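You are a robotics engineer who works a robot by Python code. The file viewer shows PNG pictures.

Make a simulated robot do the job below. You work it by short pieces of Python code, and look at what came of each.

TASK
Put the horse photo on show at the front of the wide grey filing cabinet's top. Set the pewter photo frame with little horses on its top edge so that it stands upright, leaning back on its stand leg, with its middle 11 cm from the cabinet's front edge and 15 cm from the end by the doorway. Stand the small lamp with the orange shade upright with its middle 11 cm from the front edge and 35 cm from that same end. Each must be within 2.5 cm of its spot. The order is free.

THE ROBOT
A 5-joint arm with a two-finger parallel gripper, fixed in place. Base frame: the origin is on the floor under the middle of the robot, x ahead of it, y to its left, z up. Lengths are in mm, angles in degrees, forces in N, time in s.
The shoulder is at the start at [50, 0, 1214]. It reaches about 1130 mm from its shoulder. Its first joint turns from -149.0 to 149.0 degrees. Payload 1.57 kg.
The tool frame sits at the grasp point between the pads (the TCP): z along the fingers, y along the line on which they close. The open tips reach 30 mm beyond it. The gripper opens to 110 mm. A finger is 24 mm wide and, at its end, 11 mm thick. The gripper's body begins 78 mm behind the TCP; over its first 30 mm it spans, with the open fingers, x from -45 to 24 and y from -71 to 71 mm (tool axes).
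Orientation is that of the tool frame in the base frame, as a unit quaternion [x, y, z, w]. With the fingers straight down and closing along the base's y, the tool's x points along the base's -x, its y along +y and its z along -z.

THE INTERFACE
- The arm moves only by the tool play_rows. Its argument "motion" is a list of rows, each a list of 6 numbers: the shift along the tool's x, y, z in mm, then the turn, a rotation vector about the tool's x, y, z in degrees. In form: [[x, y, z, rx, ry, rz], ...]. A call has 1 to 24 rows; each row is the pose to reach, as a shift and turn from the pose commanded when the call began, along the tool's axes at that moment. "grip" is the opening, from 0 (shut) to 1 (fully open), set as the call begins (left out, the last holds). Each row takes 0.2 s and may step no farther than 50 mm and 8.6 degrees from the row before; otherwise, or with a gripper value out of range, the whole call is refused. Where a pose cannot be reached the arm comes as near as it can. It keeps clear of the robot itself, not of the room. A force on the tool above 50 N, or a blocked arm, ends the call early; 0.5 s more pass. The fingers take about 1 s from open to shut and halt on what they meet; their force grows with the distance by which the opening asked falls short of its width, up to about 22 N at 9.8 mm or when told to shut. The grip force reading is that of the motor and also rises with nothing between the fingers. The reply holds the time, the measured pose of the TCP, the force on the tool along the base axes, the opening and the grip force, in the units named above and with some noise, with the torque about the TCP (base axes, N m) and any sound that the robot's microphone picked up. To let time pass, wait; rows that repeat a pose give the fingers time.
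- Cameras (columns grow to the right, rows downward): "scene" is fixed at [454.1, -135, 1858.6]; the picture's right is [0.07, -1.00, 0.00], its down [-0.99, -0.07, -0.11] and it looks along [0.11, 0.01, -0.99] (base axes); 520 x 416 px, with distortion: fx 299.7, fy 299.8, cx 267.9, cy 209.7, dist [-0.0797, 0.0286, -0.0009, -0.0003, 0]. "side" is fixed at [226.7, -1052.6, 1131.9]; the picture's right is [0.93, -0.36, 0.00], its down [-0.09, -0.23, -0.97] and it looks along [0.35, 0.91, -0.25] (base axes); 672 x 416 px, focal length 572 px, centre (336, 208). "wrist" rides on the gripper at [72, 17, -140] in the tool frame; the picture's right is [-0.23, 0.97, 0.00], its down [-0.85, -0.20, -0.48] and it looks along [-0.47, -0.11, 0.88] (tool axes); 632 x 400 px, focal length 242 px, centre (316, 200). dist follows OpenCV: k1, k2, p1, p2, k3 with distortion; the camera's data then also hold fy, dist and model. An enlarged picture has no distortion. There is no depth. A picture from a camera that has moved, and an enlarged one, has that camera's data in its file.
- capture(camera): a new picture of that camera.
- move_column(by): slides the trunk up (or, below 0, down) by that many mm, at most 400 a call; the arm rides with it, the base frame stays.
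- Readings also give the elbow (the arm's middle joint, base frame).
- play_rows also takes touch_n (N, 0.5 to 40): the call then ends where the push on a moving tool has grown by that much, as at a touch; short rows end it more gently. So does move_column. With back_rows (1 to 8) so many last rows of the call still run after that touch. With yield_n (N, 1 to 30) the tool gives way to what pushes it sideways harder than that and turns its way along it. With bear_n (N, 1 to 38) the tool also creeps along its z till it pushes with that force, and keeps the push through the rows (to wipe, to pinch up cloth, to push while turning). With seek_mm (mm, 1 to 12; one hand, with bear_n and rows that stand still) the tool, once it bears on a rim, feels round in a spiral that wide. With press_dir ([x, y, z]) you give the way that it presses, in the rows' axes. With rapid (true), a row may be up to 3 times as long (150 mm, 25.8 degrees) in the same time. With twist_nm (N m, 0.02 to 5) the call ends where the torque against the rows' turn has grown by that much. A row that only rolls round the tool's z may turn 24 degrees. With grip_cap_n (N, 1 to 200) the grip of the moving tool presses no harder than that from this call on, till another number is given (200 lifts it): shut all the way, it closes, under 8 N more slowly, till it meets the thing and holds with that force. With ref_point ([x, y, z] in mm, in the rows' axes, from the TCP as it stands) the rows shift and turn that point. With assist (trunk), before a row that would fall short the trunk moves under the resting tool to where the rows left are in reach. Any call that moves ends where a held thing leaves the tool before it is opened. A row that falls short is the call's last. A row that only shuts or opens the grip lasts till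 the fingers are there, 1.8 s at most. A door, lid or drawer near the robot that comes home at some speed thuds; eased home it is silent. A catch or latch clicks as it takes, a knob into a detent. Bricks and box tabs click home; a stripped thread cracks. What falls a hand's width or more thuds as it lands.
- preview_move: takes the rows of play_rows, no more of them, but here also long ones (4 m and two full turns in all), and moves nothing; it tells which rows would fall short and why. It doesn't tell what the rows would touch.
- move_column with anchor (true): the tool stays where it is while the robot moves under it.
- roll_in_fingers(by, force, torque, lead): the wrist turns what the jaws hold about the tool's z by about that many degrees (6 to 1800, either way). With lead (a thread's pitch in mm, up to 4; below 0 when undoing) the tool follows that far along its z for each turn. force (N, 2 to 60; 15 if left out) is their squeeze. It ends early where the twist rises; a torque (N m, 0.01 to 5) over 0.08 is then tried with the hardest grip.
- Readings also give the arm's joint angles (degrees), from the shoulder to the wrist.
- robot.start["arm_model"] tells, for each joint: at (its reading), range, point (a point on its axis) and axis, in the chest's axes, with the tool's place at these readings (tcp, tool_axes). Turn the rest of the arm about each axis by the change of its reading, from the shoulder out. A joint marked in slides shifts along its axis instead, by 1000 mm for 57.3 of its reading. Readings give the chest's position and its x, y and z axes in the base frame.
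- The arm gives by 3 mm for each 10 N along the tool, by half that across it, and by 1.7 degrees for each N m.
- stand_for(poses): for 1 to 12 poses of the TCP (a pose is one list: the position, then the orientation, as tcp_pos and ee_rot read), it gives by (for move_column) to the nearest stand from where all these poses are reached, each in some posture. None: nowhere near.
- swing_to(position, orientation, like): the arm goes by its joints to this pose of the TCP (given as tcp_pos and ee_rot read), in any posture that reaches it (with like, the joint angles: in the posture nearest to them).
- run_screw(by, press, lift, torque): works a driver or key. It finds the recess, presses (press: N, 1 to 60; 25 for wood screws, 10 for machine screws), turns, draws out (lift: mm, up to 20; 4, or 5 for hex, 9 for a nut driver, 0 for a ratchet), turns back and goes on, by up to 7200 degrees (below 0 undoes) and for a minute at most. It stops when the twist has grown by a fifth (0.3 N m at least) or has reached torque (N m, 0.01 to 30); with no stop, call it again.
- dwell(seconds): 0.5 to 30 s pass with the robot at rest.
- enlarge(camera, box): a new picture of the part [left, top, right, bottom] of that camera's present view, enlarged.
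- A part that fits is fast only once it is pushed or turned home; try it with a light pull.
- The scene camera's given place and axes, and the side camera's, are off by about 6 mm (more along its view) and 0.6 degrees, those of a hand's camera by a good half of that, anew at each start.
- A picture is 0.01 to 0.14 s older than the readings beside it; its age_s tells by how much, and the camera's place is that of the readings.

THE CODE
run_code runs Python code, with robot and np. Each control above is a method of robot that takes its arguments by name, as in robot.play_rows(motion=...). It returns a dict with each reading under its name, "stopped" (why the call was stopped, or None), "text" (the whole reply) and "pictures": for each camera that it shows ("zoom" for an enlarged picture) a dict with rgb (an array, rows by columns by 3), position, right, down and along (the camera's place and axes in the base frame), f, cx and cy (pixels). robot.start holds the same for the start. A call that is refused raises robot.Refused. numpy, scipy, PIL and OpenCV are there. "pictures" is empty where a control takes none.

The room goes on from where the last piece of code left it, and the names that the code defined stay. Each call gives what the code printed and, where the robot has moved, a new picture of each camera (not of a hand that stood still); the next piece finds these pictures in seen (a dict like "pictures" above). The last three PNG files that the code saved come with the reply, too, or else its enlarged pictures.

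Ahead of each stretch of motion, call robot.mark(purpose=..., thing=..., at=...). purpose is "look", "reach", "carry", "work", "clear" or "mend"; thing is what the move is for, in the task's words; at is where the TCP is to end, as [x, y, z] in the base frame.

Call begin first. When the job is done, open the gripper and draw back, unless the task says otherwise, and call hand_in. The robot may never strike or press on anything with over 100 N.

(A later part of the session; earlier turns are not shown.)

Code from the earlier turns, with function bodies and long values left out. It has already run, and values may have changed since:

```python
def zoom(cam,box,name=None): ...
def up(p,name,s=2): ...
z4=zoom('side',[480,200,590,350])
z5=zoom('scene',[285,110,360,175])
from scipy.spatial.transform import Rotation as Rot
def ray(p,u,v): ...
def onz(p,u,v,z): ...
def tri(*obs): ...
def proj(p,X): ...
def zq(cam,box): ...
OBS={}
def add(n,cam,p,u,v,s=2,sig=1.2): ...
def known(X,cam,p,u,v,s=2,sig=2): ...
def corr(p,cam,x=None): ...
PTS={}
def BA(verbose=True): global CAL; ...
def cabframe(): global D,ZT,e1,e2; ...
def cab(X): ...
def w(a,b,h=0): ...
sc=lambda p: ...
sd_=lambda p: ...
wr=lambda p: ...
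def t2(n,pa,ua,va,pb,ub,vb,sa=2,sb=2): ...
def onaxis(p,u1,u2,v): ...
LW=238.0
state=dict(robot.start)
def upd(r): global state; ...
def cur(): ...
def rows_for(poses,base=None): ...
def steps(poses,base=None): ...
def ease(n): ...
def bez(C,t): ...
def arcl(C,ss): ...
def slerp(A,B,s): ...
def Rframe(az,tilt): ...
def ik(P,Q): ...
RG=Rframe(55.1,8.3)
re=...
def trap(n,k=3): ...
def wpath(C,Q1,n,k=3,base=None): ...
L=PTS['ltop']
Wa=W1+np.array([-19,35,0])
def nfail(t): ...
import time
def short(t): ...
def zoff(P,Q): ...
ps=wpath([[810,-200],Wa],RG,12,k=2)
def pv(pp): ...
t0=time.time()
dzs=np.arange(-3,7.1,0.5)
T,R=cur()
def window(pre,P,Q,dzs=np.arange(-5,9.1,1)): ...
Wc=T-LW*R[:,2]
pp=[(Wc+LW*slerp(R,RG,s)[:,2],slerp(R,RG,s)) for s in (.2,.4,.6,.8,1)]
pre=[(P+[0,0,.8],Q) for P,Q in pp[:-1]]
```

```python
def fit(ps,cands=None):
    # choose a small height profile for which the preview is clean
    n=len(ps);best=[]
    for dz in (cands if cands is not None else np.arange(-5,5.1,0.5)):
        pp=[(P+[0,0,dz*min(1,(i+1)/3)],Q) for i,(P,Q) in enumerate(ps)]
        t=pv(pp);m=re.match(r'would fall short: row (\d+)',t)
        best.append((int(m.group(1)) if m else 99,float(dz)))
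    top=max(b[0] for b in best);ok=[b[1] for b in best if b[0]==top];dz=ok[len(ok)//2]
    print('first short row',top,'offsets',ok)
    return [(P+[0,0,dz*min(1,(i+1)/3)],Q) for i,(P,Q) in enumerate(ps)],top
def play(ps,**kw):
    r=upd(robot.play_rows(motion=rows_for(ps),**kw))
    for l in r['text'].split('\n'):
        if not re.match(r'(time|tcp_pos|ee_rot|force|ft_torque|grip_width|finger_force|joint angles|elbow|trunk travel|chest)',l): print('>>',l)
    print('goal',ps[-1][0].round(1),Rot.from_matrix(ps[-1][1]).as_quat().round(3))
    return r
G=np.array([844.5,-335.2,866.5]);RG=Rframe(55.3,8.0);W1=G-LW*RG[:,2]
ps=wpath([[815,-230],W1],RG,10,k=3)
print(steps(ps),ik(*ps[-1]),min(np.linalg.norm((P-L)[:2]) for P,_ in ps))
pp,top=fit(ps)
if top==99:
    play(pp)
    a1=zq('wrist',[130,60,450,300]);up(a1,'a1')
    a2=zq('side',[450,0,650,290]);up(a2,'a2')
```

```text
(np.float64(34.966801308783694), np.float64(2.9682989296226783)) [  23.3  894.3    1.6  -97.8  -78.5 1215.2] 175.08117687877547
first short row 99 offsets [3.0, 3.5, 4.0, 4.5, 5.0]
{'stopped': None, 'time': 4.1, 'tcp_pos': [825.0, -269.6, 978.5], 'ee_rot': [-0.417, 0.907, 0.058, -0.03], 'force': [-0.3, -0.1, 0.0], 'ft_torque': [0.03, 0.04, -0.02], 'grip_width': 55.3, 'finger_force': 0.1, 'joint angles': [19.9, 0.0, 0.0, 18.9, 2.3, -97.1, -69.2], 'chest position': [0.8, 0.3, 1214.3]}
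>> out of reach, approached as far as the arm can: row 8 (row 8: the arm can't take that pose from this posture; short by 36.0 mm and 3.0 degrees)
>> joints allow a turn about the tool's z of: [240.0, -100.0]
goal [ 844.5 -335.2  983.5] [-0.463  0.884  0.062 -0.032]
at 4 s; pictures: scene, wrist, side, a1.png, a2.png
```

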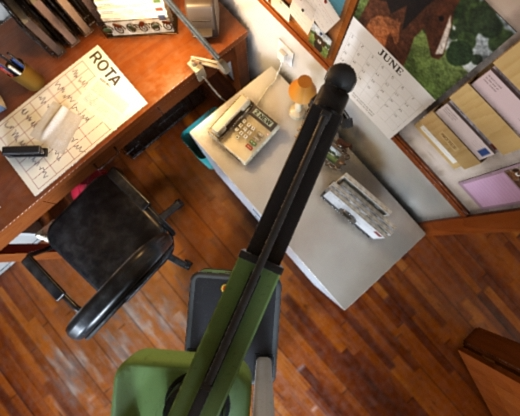

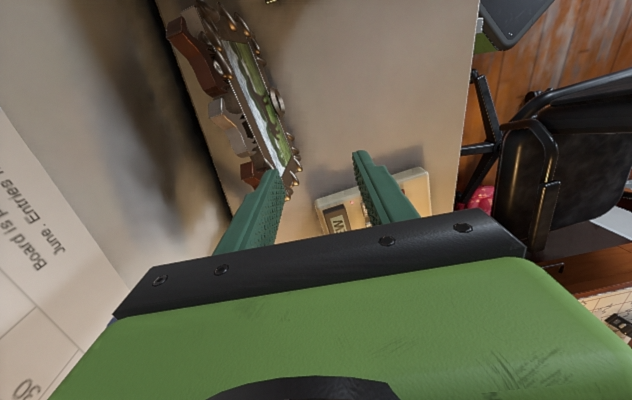

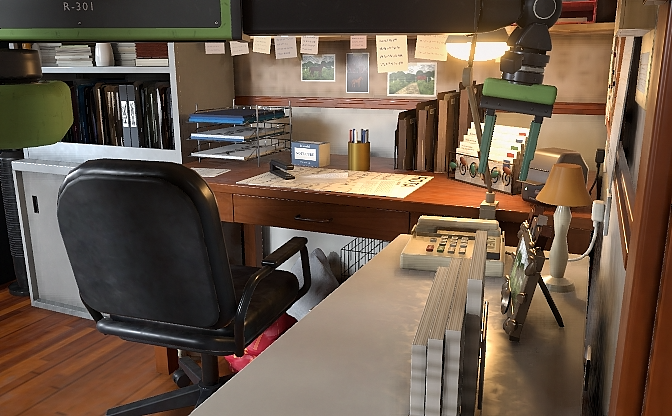

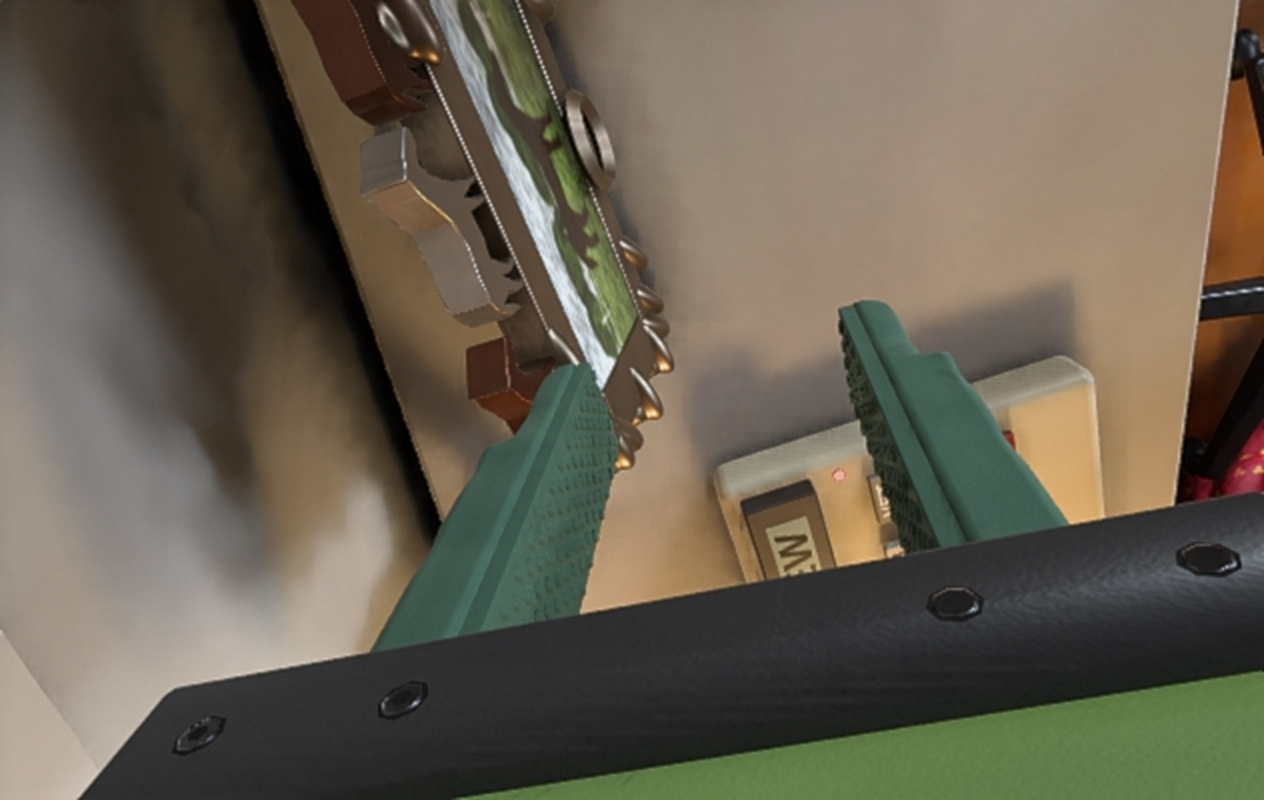

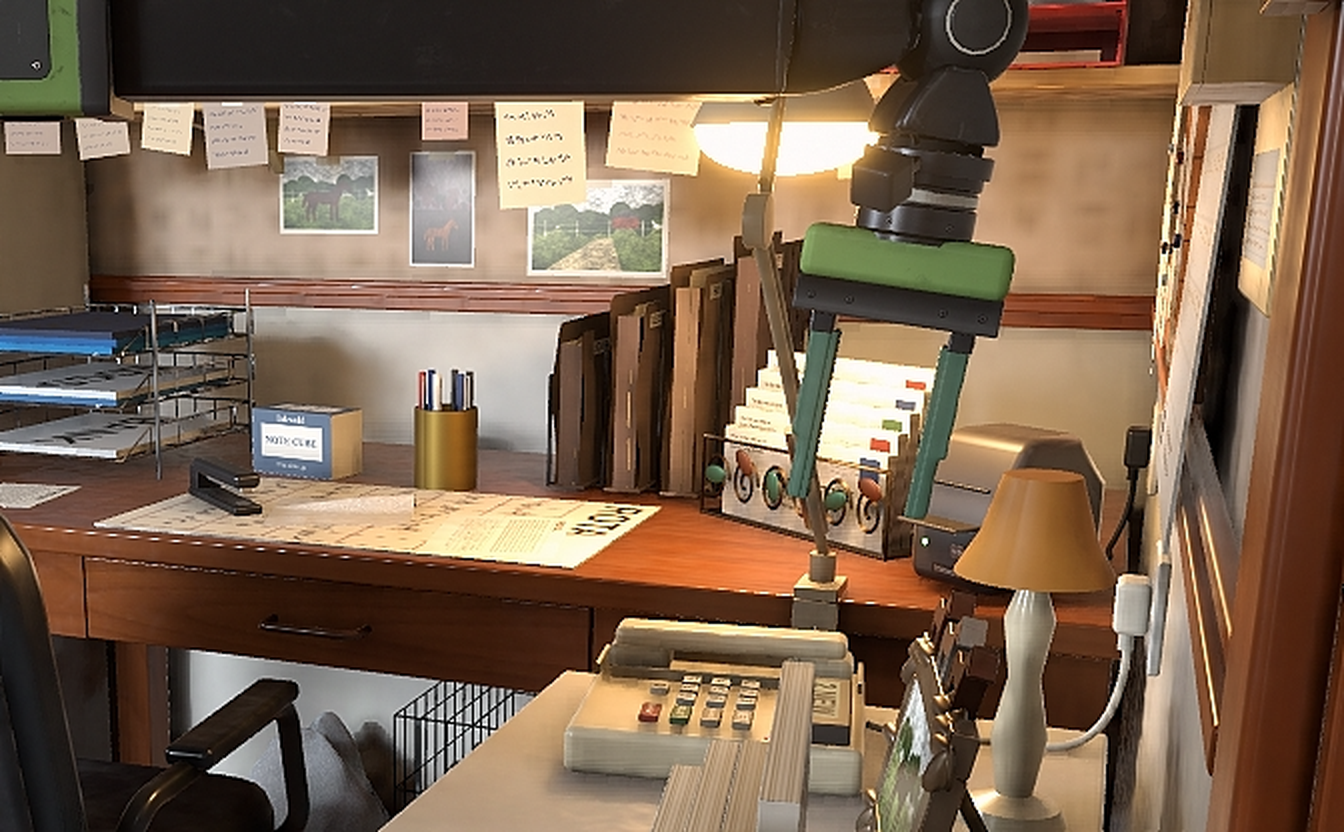

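```python
T,R=cur();print(ik(T,R),zoff(T,R))
for n in (0,2,4,8):
    d=np.array([-10,0,0]);pre=[(T+d*k,R) for k in range(1,n+1)]
    print(n,window(pre,T+d*(n+1),R,np.arange(-8,8.1,1)))
add('hf','scene',z5,682,324);add('hf','side',z4,697,84,sig=2);add('hf','wrist',a1,408,179,sig=2)
add('hb','scene',z5,709,291);add('hb','side',z4,742,90,sig=2);add('hb','wrist',a1,360,194,sig=2)
add('pBL','wrist',a1,638,319,sig=3)
for n,uv in (('hf',(408,179)),('hb',(360,194))):
    print(n,tri(*[(corr(p,c),u,v) for c,p,u,v,_ in OBS[n]]),tri(*[(corr(p,c),u,v) for c,p,u,v,_ in OBS[n][:2]]))
print('pBL',proj(wr(a1),PTS['pBL'])*2)
for uv in ((1238,0),(1176,500),(258,0),(438,535)): print('edge',cab(onz(wr(a1),uv[0]/2,uv[1]/2,ZT)))
for uv in ((428,67),(549,330)): print('rail front',onz(wr(a1),uv[0]/2,uv[1]/2,858.5))
for uv in ((1060,357),(722,464)): print('phone',cab(onz(wr(a1),uv[0]/2,uv[1]/2,ZT+3)))
```

```text
[  19.9  849.5    2.3  -97.1  -69.1 1214.5] (np.float64(0.625), np.float64(20.375))
0 [-1.0, 0.0, 1.0, 2.0, 3.0]
2 [0.0, 1.0, 2.0, 3.0, 4.0]
4 [2.0, 3.0, 4.0, 5.0, 6.0]
8 [2.0, 3.0, 4.0, 5.0, 6.0]
hf (array([ 834.7, -350.5,  899.5]), [1.1, 0.6, 1.6]) (array([ 835.5, -350.8,  899.5]), [0.3, 0.3])
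hb (array([ 844.7, -357.9,  898.6]), [1.0, 0.2, 1.2]) (array([ 845.5, -357.7,  898.5]), [0.3, 0.3])
pBL [[637.96197075 316.98480629]]
edge [508.6   1.4   0. ]
edge [785.5  -0.    0. ]
edge [444.9 437.9   0. ]
edge [710.1 445.3   0. ]
rail front [ 812.67110273 -363.895571    858.5       ]
rail front [ 859.36026619 -296.52617771  858.5       ]
phone [672.   82.6   3. ]
phone [698.1 279.4   3. ]
at 4 s; pictures: scene, wrist, side
```

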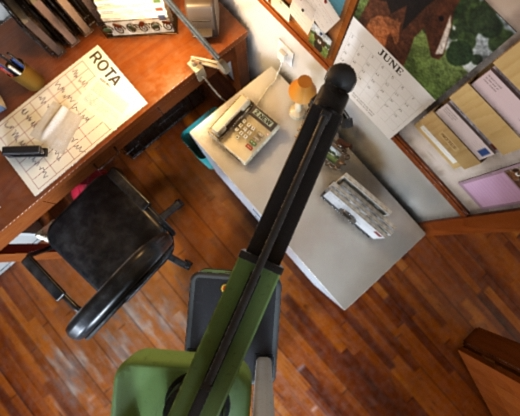

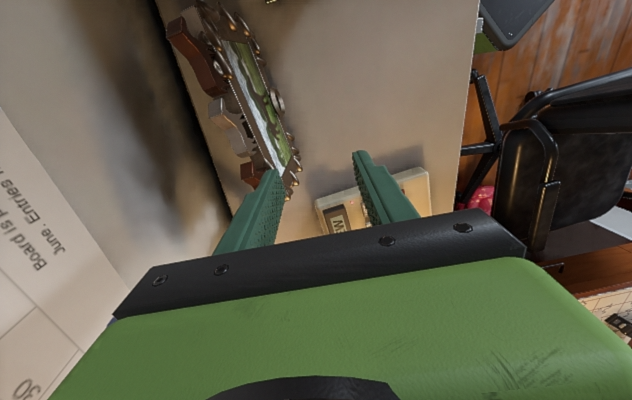

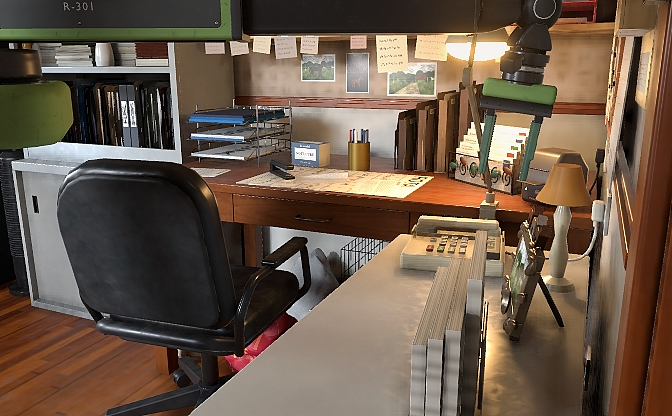

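```python
def swing(P,Q):
    j=ik(P,Q)
    like=[float(j[0]),0,0,float((j[1]-519.5)*57.3/1000),float(j[2]),float(j[3]),float(j[4])]
    r=upd(robot.swing_to(position=[float(x) for x in P],orientation=[float(x) for x in Rot.from_matrix(Q).as_quat()],like=like))
    extra(r);print('goal',np.round(P,1),Rot.from_matrix(Q).as_quat().round(3),j)
    return r
def extra(r):
    for l in r['text'].split('\n'):
        if not re.match(r'(time|tcp_pos|ee_rot|force|ft_torque|grip_width|finger_force|joint angles|elbow|trunk travel|chest)',l): print('>>',l)
def level(P,Q): return np.array([P[0],P[1],state['chest position'][2]+0.15+LW*Q[2,2]])
G=np.array([843.4,-335.,866.5]);RG=Rframe(55.3,8.3)
robot.mark(purpose='reach',thing='pewter photo frame',at=[float(x) for x in G])
swing(level(G,RG),RG)
a1=zq('wrist',[200,60,440,260]);up(a1,'a1')
a2=zq('side',[450,0,650,290]);up(a2,'a2')
```

```text
{'stopped': None, 'time': 5.1, 'tcp_pos': [844.2, -334.8, 977.8], 'ee_rot': [-0.462, 0.884, 0.064, -0.033], 'force': [0.1, -0.1, 0.8], 'ft_torque': [0.07, -0.01, -0.01], 'grip_width': 55.3, 'finger_force': 0.1, 'joint angles': [23.4, 0.0, 0.0, 21.5, 1.8, -98.3, -78.4], 'chest position': [0.8, 0.2, 1214.6]}
goal [ 843.4 -335.   978.9] [-0.463  0.883  0.064 -0.034] [  23.4  894.4    1.6  -98.1  -78.5 1214.4]
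at 5 s; pictures: scene, wrist, side, a1.png, a2.png
```

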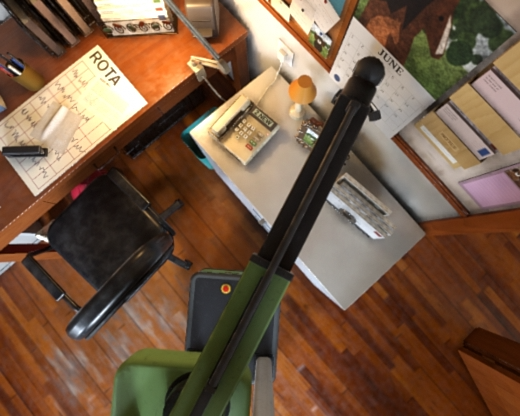

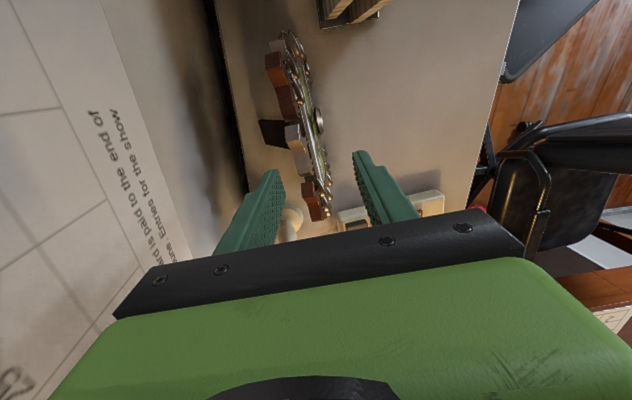

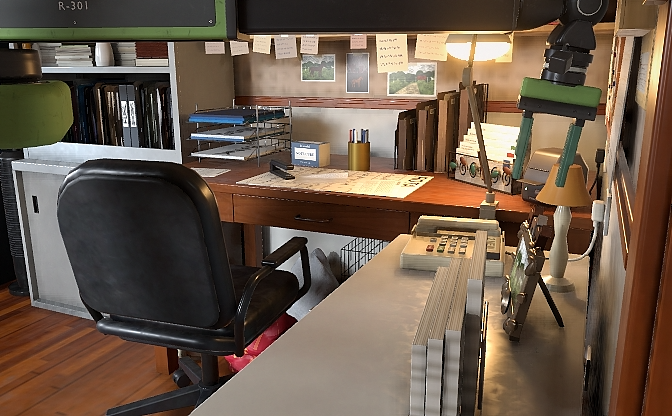

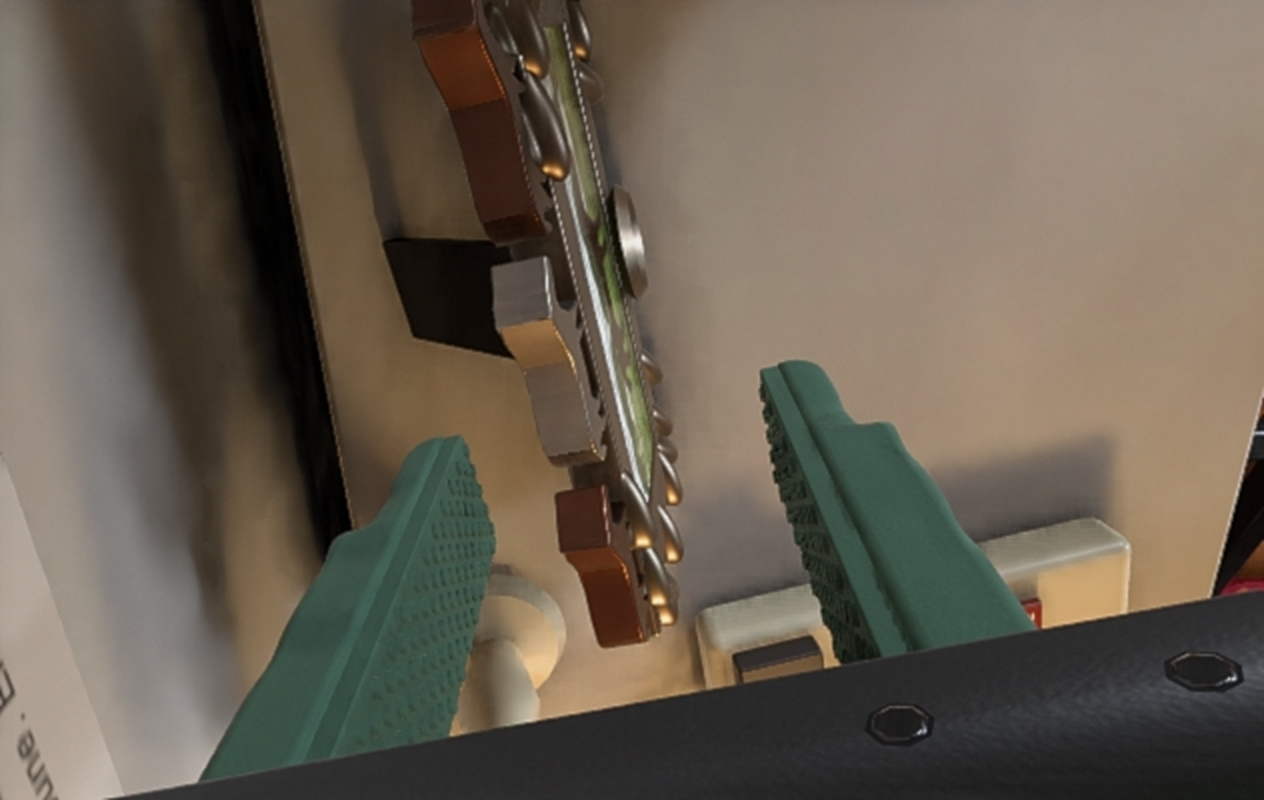

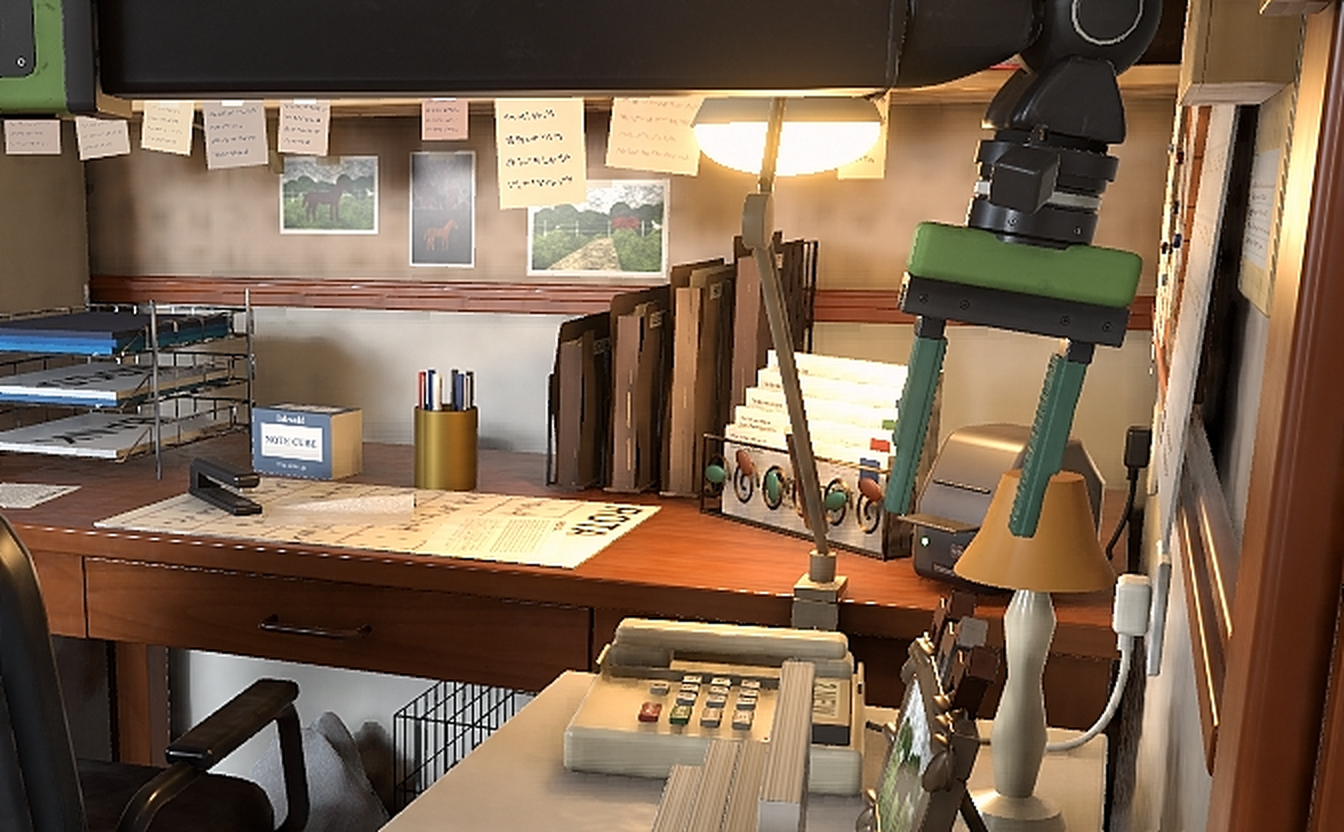

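```python
T,R=cur()
for n,uv in (('hf',(551,318)),('hb',(495,326))):
    X=onz(wr(a1),uv[0]/2,uv[1]/2,899);print(n,X.round(1),(R.T@(X-G)).round(1))
extra(upd(robot.move_column(by=float(G[2]-T[2]))))
a1=zq('wrist',[180,0,460,260]);up(a1,'a1')
a2=zq('side',[480,170,620,350]);up(a2,'a2')
```

```text
hf [ 834.6 -348.9  899. ] [ 16.4   4.  -32.3]
hb [ 844.2 -357.4  899. ] [ 17.9  -8.7 -34.1]
{'stopped': None, 'time': 6.8, 'tcp_pos': [843.6, -335.3, 868.4], 'ee_rot': [-0.461, 0.884, 0.064, -0.034], 'force': [1.0, 0.4, -0.3], 'ft_torque': [-0.02, -0.02, 0.02], 'grip_width': 55.3, 'finger_force': 0.0, 'joint angles': [23.4, 0.0, 0.0, 21.5, 1.7, -98.1, -78.4], 'chest position': [-0.4, 0.4, 1102.7]}
at 7 s; pictures: scene, wrist, side, a1.png, a2.png
```

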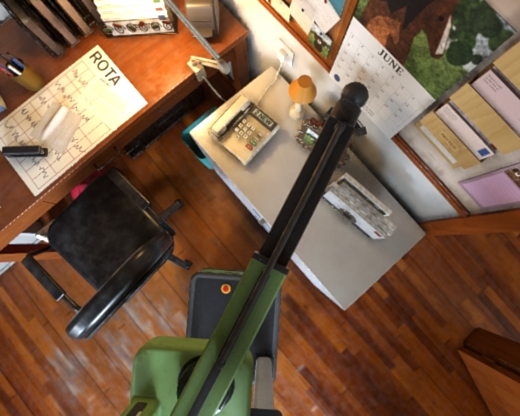

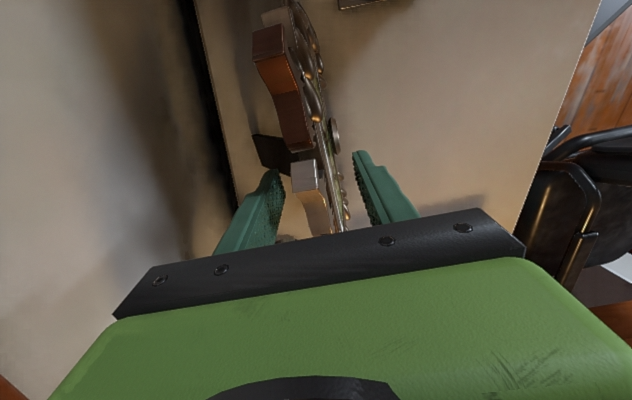

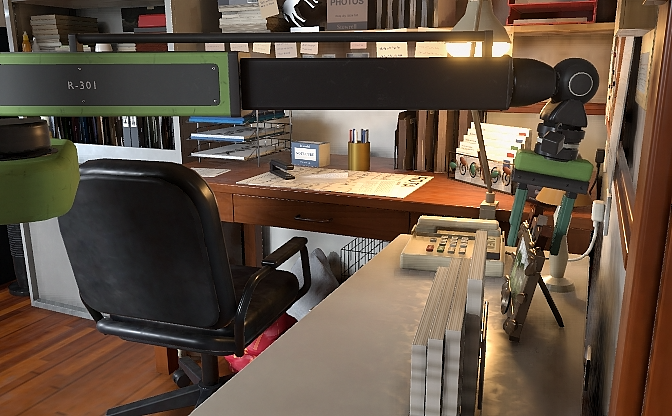

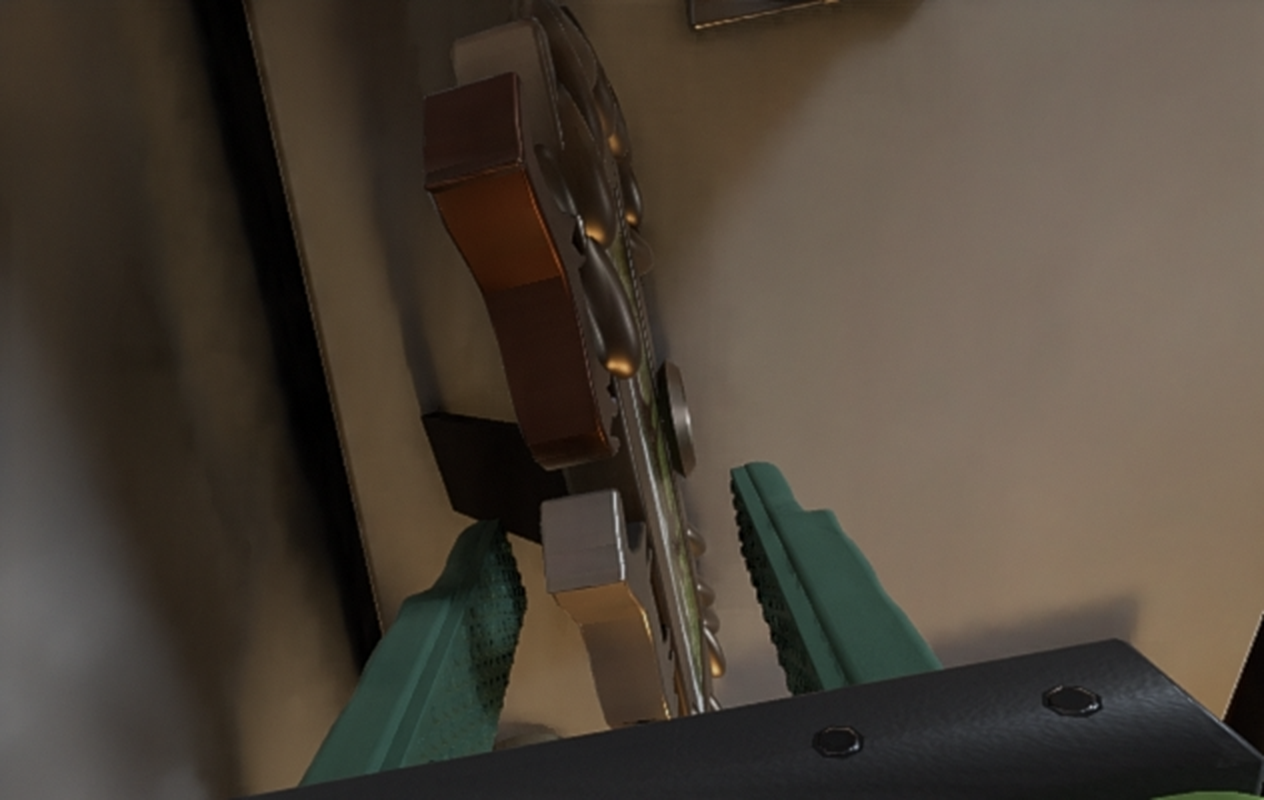

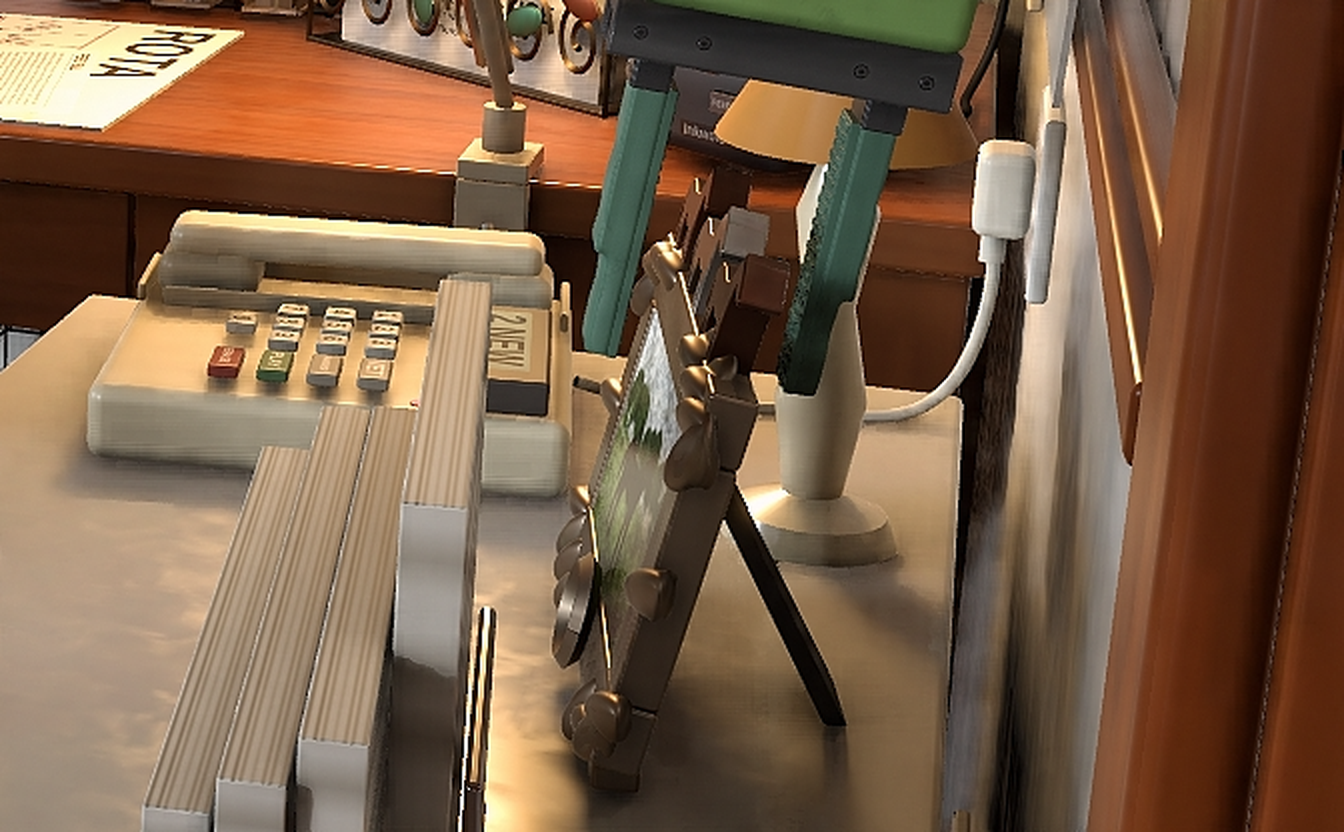

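```python
r=upd(robot.play_rows(motion=[[0]*6],grip=0.0));extra(r)
Tg,Rg=cur();chest_g=r['chest position'][2]
if 8<r['grip_width']<19:
    robot.mark(purpose='carry',thing='pewter photo frame',at=[float(x) for x in w(150,120,Tg[2]-ZT)])
    extra(upd(robot.move_column(by=35)))
a1=zq('wrist',[180,0,460,260]);up(a1,'a1')
a2=zq('side',[480,170,620,350]);up(a2,'a2')
```

```text
{'stopped': None, 'time': 7.5, 'tcp_pos': [842.3, -333.2, 869.2], 'ee_rot': [-0.461, 0.884, 0.068, -0.036], 'force': [-0.5, 1.6, 4.6], 'ft_torque': [0.25, 0.36, -0.03], 'grip_width': 15.9, 'finger_force': 21.9, 'joint angles': [23.4, 0.0, 0.0, 21.6, 1.8, -98.7, -78.4], 'chest position': [0.8, 0.1, 1103.1]}
>> mean force: [-0.69, 0.53, 1.94]
>> joints allow a turn about the tool's z of: [250.0, -90.0]
{'stopped': None, 'time': 8.5, 'tcp_pos': [843.8, -334.7, 904.1], 'ee_rot': [-0.461, 0.885, 0.063, -0.033], 'force': [0.1, -0.2, -4.5], 'ft_torque': [-0.03, -0.05, 0.0], 'grip_width': 15.9, 'finger_force': 21.8, 'joint angles': [23.4, 0.0, 0.0, 21.5, 1.6, -98.0, -78.4], 'chest position': [0.0, -0.3, 1139.8]}
at 9 s; pictures: scene, wrist, side, a1.png, a2.png
```

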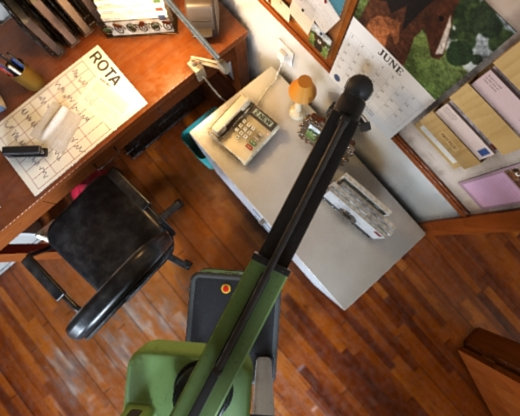

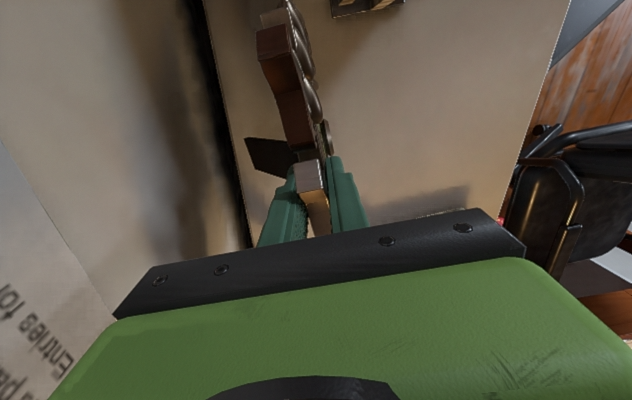

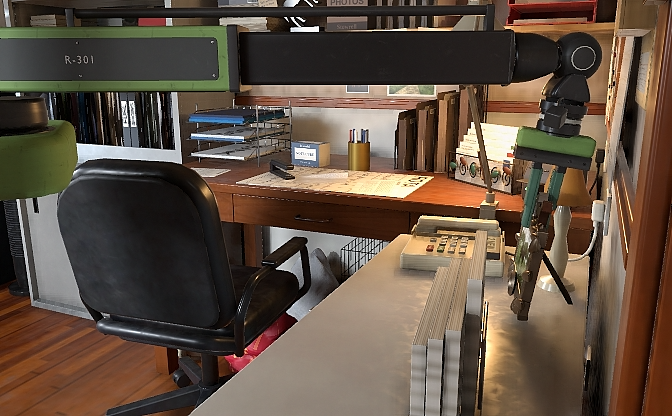

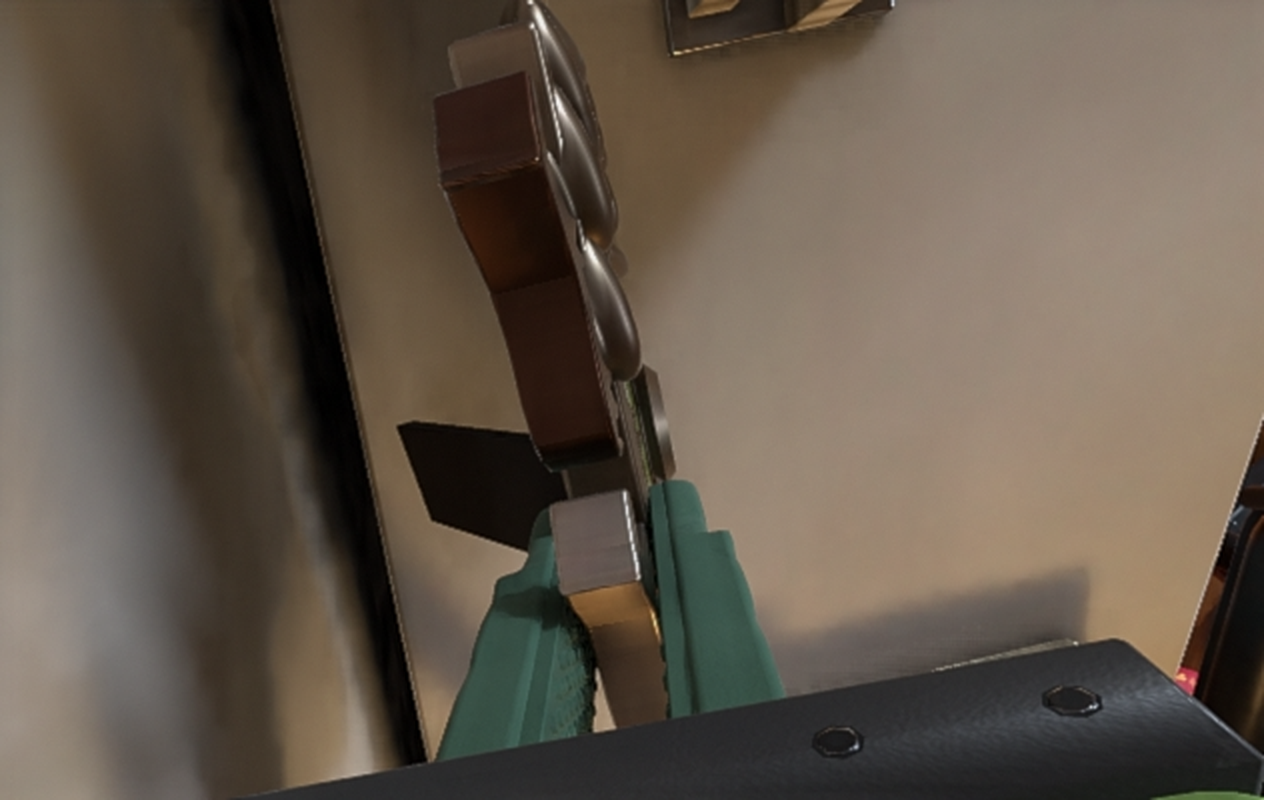

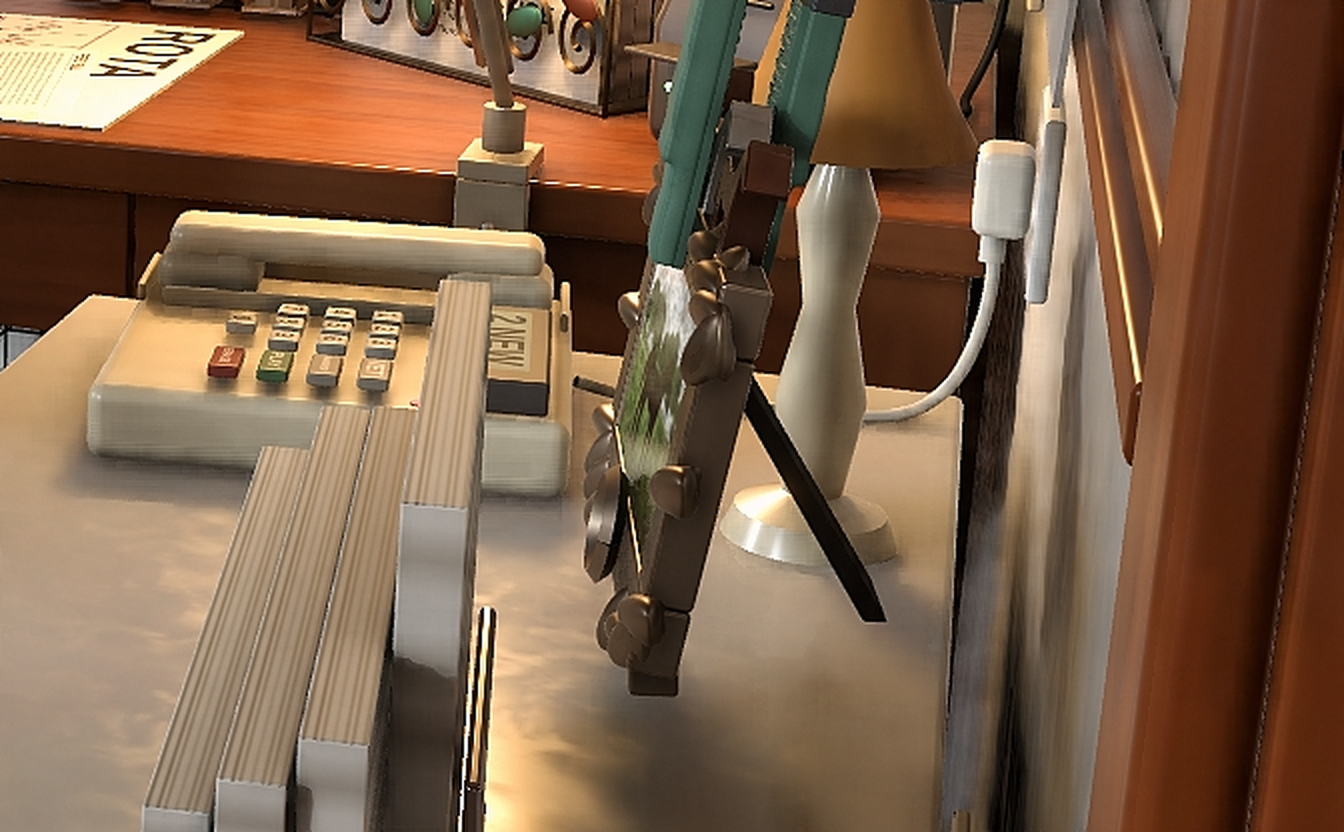

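```python
az_c=np.degrees(np.arctan2(e1[1],e1[0]))
RP=Rframe(az_c,11.5);PF=w(149.5,121,Tg[2]-ZT)
def dens(poly,n=30):
    poly=np.array(poly,float);return np.vstack([np.linspace(a,b,n) for a,b in zip(poly,np.roll(poly,-1,0))])
obst={'rack':dens([w(a,b)[:2] for a,b in [(390,220),(141,255),(128,264),(130,315),(191,324),(402,306)]]),
 'phone':dens([w(a,b)[:2] for a,b in [(670,72),(698,290),(880,265),(850,50)]]),
 'lamp':np.array([L[:2]+50*np.array([np.cos(t),np.sin(t)]) for t in np.linspace(0,6.3,40)])}
foot=dens([[-104,14,-35],[-104,20,155],[104,20,155],[104,-9,-35],[24,-78,145],[-24,-78,145],[-104,-9,-35]])
from scipy.spatial.distance import cdist
def clear(ps): return {k:round(min(cdist((P+foot@Q.T)[:,:2],o).min() for P,Q in ps)) for k,o in obst.items()}
def fk(j):
    Q=Rot.from_euler('z',-j[0],degrees=True).as_matrix()@Rot.from_euler('x',j[2],degrees=True).as_matrix()@Rot.from_euler('y',-(j[3]+90),degrees=True).as_matrix()@np.diag([-1,1,-1.])@Rot.from_euler('z',j[4],degrees=True).as_matrix()
    return np.array([50.5+j[1]*np.cos(np.radians(j[0])),-j[1]*np.sin(np.radians(j[0])),j[5]])+LW*Q[:,2],Q
def jpath(A,B,n=30):
    a,b=ik(*A),ik(*B);return [fk(a+(b-a)*s) for s in np.linspace(0,1,n)]
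T,R=cur();print(zoff(T,R),ik(level(PF,RP),RP))
WP=PF-LW*RP[:,2]
ps=wpath([w(555,130),w(540,130),WP],RP,20,k=4)
print(steps(ps),clear(ps));print([cab(P)[:2].round().tolist() for P,_ in ps])
for dz in (-1,-0.5,0,0.5,1): print(dz,pv([(P+[0,0,dz],Q) for P,Q in ps])[:150])
for v in ((500,110),(480,100),(520,100)):
    Q=slerp(R,RP,.7);V=(level(w(*v),Q),Q)
    print(v,clear(jpath((T,R),V)),clear(jpath(V,(level(PF,RP),RP))))
```

```text
(np.float64(-0.375), np.float64(20.375)) [ 4.990e+01  6.187e+02 -1.000e+00 -1.015e+02 -9.510e+01  1.140e+03]
(np.float64(35.09026927353029), np.float64(0.612267591139373)) {'rack': 17, 'phone': 49, 'lamp': 35}
[[526.0, 342.0], [528.0, 324.0], [530.0, 298.0], [533.0, 263.0], [534.0, 228.0], [531.0, 193.0], [522.0, 160.0], [500.0, 133.0], [470.0, 118.0], [436.0, 111.0], [402.0, 109.0], [369.0, 108.0], [335.0, 109.0], [301.0, 110.0], [267.0, 112.0], [234.0, 115.0], [200.0, 117.0], [175.0, 119.0], [158.0, 120.0], [150.0, 121.0]]
-1 would fall short: row 16 (row 16: the arm can't take that pose from this posture; short by 11.0 mm and 0.0 degrees; another posture of the arm reaches
-0.5 would fall short: row 16, 17, 18 (row 16: the arm can't take that pose from this posture; short by 22.0 mm and 0.0 degrees; another posture of the arm
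0 would fall short: row 14, 16, 17, 18, 19 (row 14: the arm can't take that pose from this posture; short by 12.0 mm and 0.0 degrees; another posture of
0.5 would fall short: row 14, 15, 16, 17, 18, 19 (row 14: the arm can't take that pose from this posture; short by 24.0 mm and 0.0 degrees; another postur
1 would fall short: row 14, 15, 16, 17, 18, 19, 20 (row 14: the arm can't take that pose from this posture; short by 36.0 mm and 1.0 degrees; no clear p
(500, 110) {'rack': 14, 'phone': 64, 'lamp': 32} {'rack': 32, 'phone': 67, 'lamp': 231}
(480, 100) {'rack': 9, 'phone': 74, 'lamp': 32} {'rack': 42, 'phone': 87, 'lamp': 249}
(520, 100) {'rack': 16, 'phone': 45, 'lamp': 32} {'rack': 33, 'phone': 47, 'lamp': 231}
at 9 s; pictures: scene, wrist, side
```

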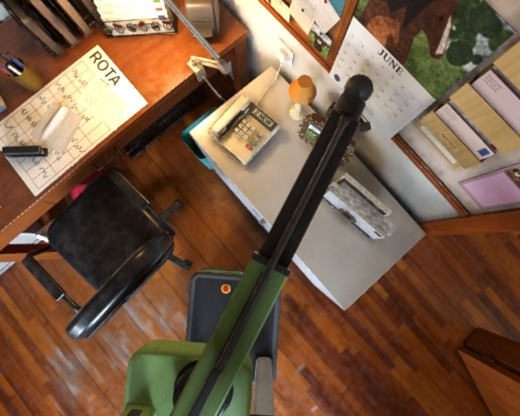

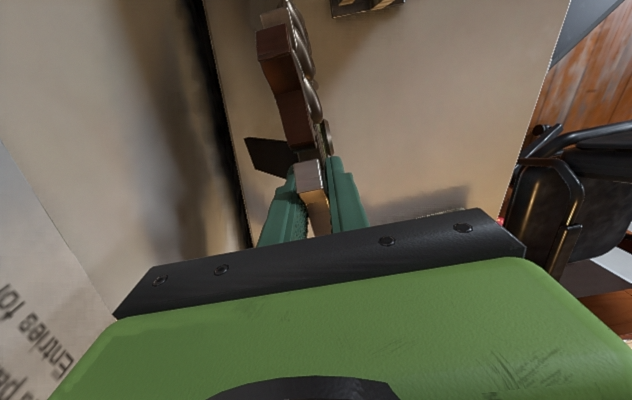

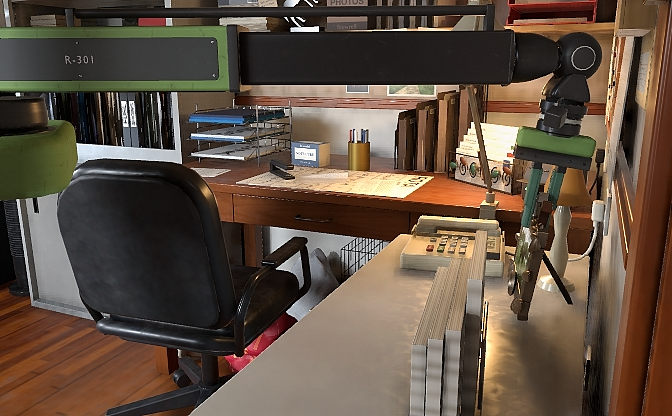

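```python
best=None
for C in ([w(580,200),w(570,100),w(500,140),WP],[w(585,220),w(575,90),w(520,140),WP],[w(590,150),w(550,110),WP],[w(575,260),w(590,60),w(520,150),WP]):
    ps=wpath(C,RP,20,k=4);c=clear(ps);print(steps(ps),c,min(ik(*p)[1] for p in ps))
    if best is None or min(c.values())>best[0]: best=(min(c.values()),ps)
ps=[(P+[0,0,-0.5],Q) for P,Q in best[1]]
print([cab(P)[:2].round().tolist() for P,_ in ps])
robot.mark(purpose='carry',thing='pewter photo frame',at=[float(x) for x in PF])
if best[0]>=22:
    play(ps)
    T,R=cur();print(cab(T))
    if np.linalg.norm((T-PF)[:2])>5:
        c=clear(jpath((T,R),(level(PF,RP),RP)));print(c)
        if min(c.values())>=22: swing(level(PF,RP),RP)
a1=zq('wrist',[180,0,460,260]);up(a1,'a1')
a2=zq('side',[150,170,480,416]);up(a2,'a2')
a3=zq('scene',[280,170,440,320]);up(a3,'a3')
```

```text
(np.float64(37.35004540062317), np.float64(0.612267591139373)) {'rack': 20, 'phone': 27, 'lamp': 34} 608.9
(np.float64(37.738695653385356), np.float64(0.612267591139373)) {'rack': 21, 'phone': 23, 'lamp': 34} 609.1
(np.float64(36.26114189272191), np.float64(0.612267591139373)) {'rack': 20, 'phone': 33, 'lamp': 34} 604.3
(np.float64(37.79895891218469), np.float64(0.612267591139373)) {'rack': 21, 'phone': 23, 'lamp': 34} 610.8
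[[529.0, 342.0], [534.0, 324.0], [541.0, 296.0], [550.0, 260.0], [555.0, 222.0], [557.0, 184.0], [550.0, 148.0], [529.0, 118.0], [494.0, 105.0], [458.0, 101.0], [422.0, 101.0], [385.0, 103.0], [349.0, 106.0], [313.0, 109.0], [276.0, 112.0], [240.0, 115.0], [204.0, 118.0], [177.0, 119.0], [159.0, 120.0], [150.0, 121.0]]
at 9 s; pictures: a1.png, a2.png, a3.png
```

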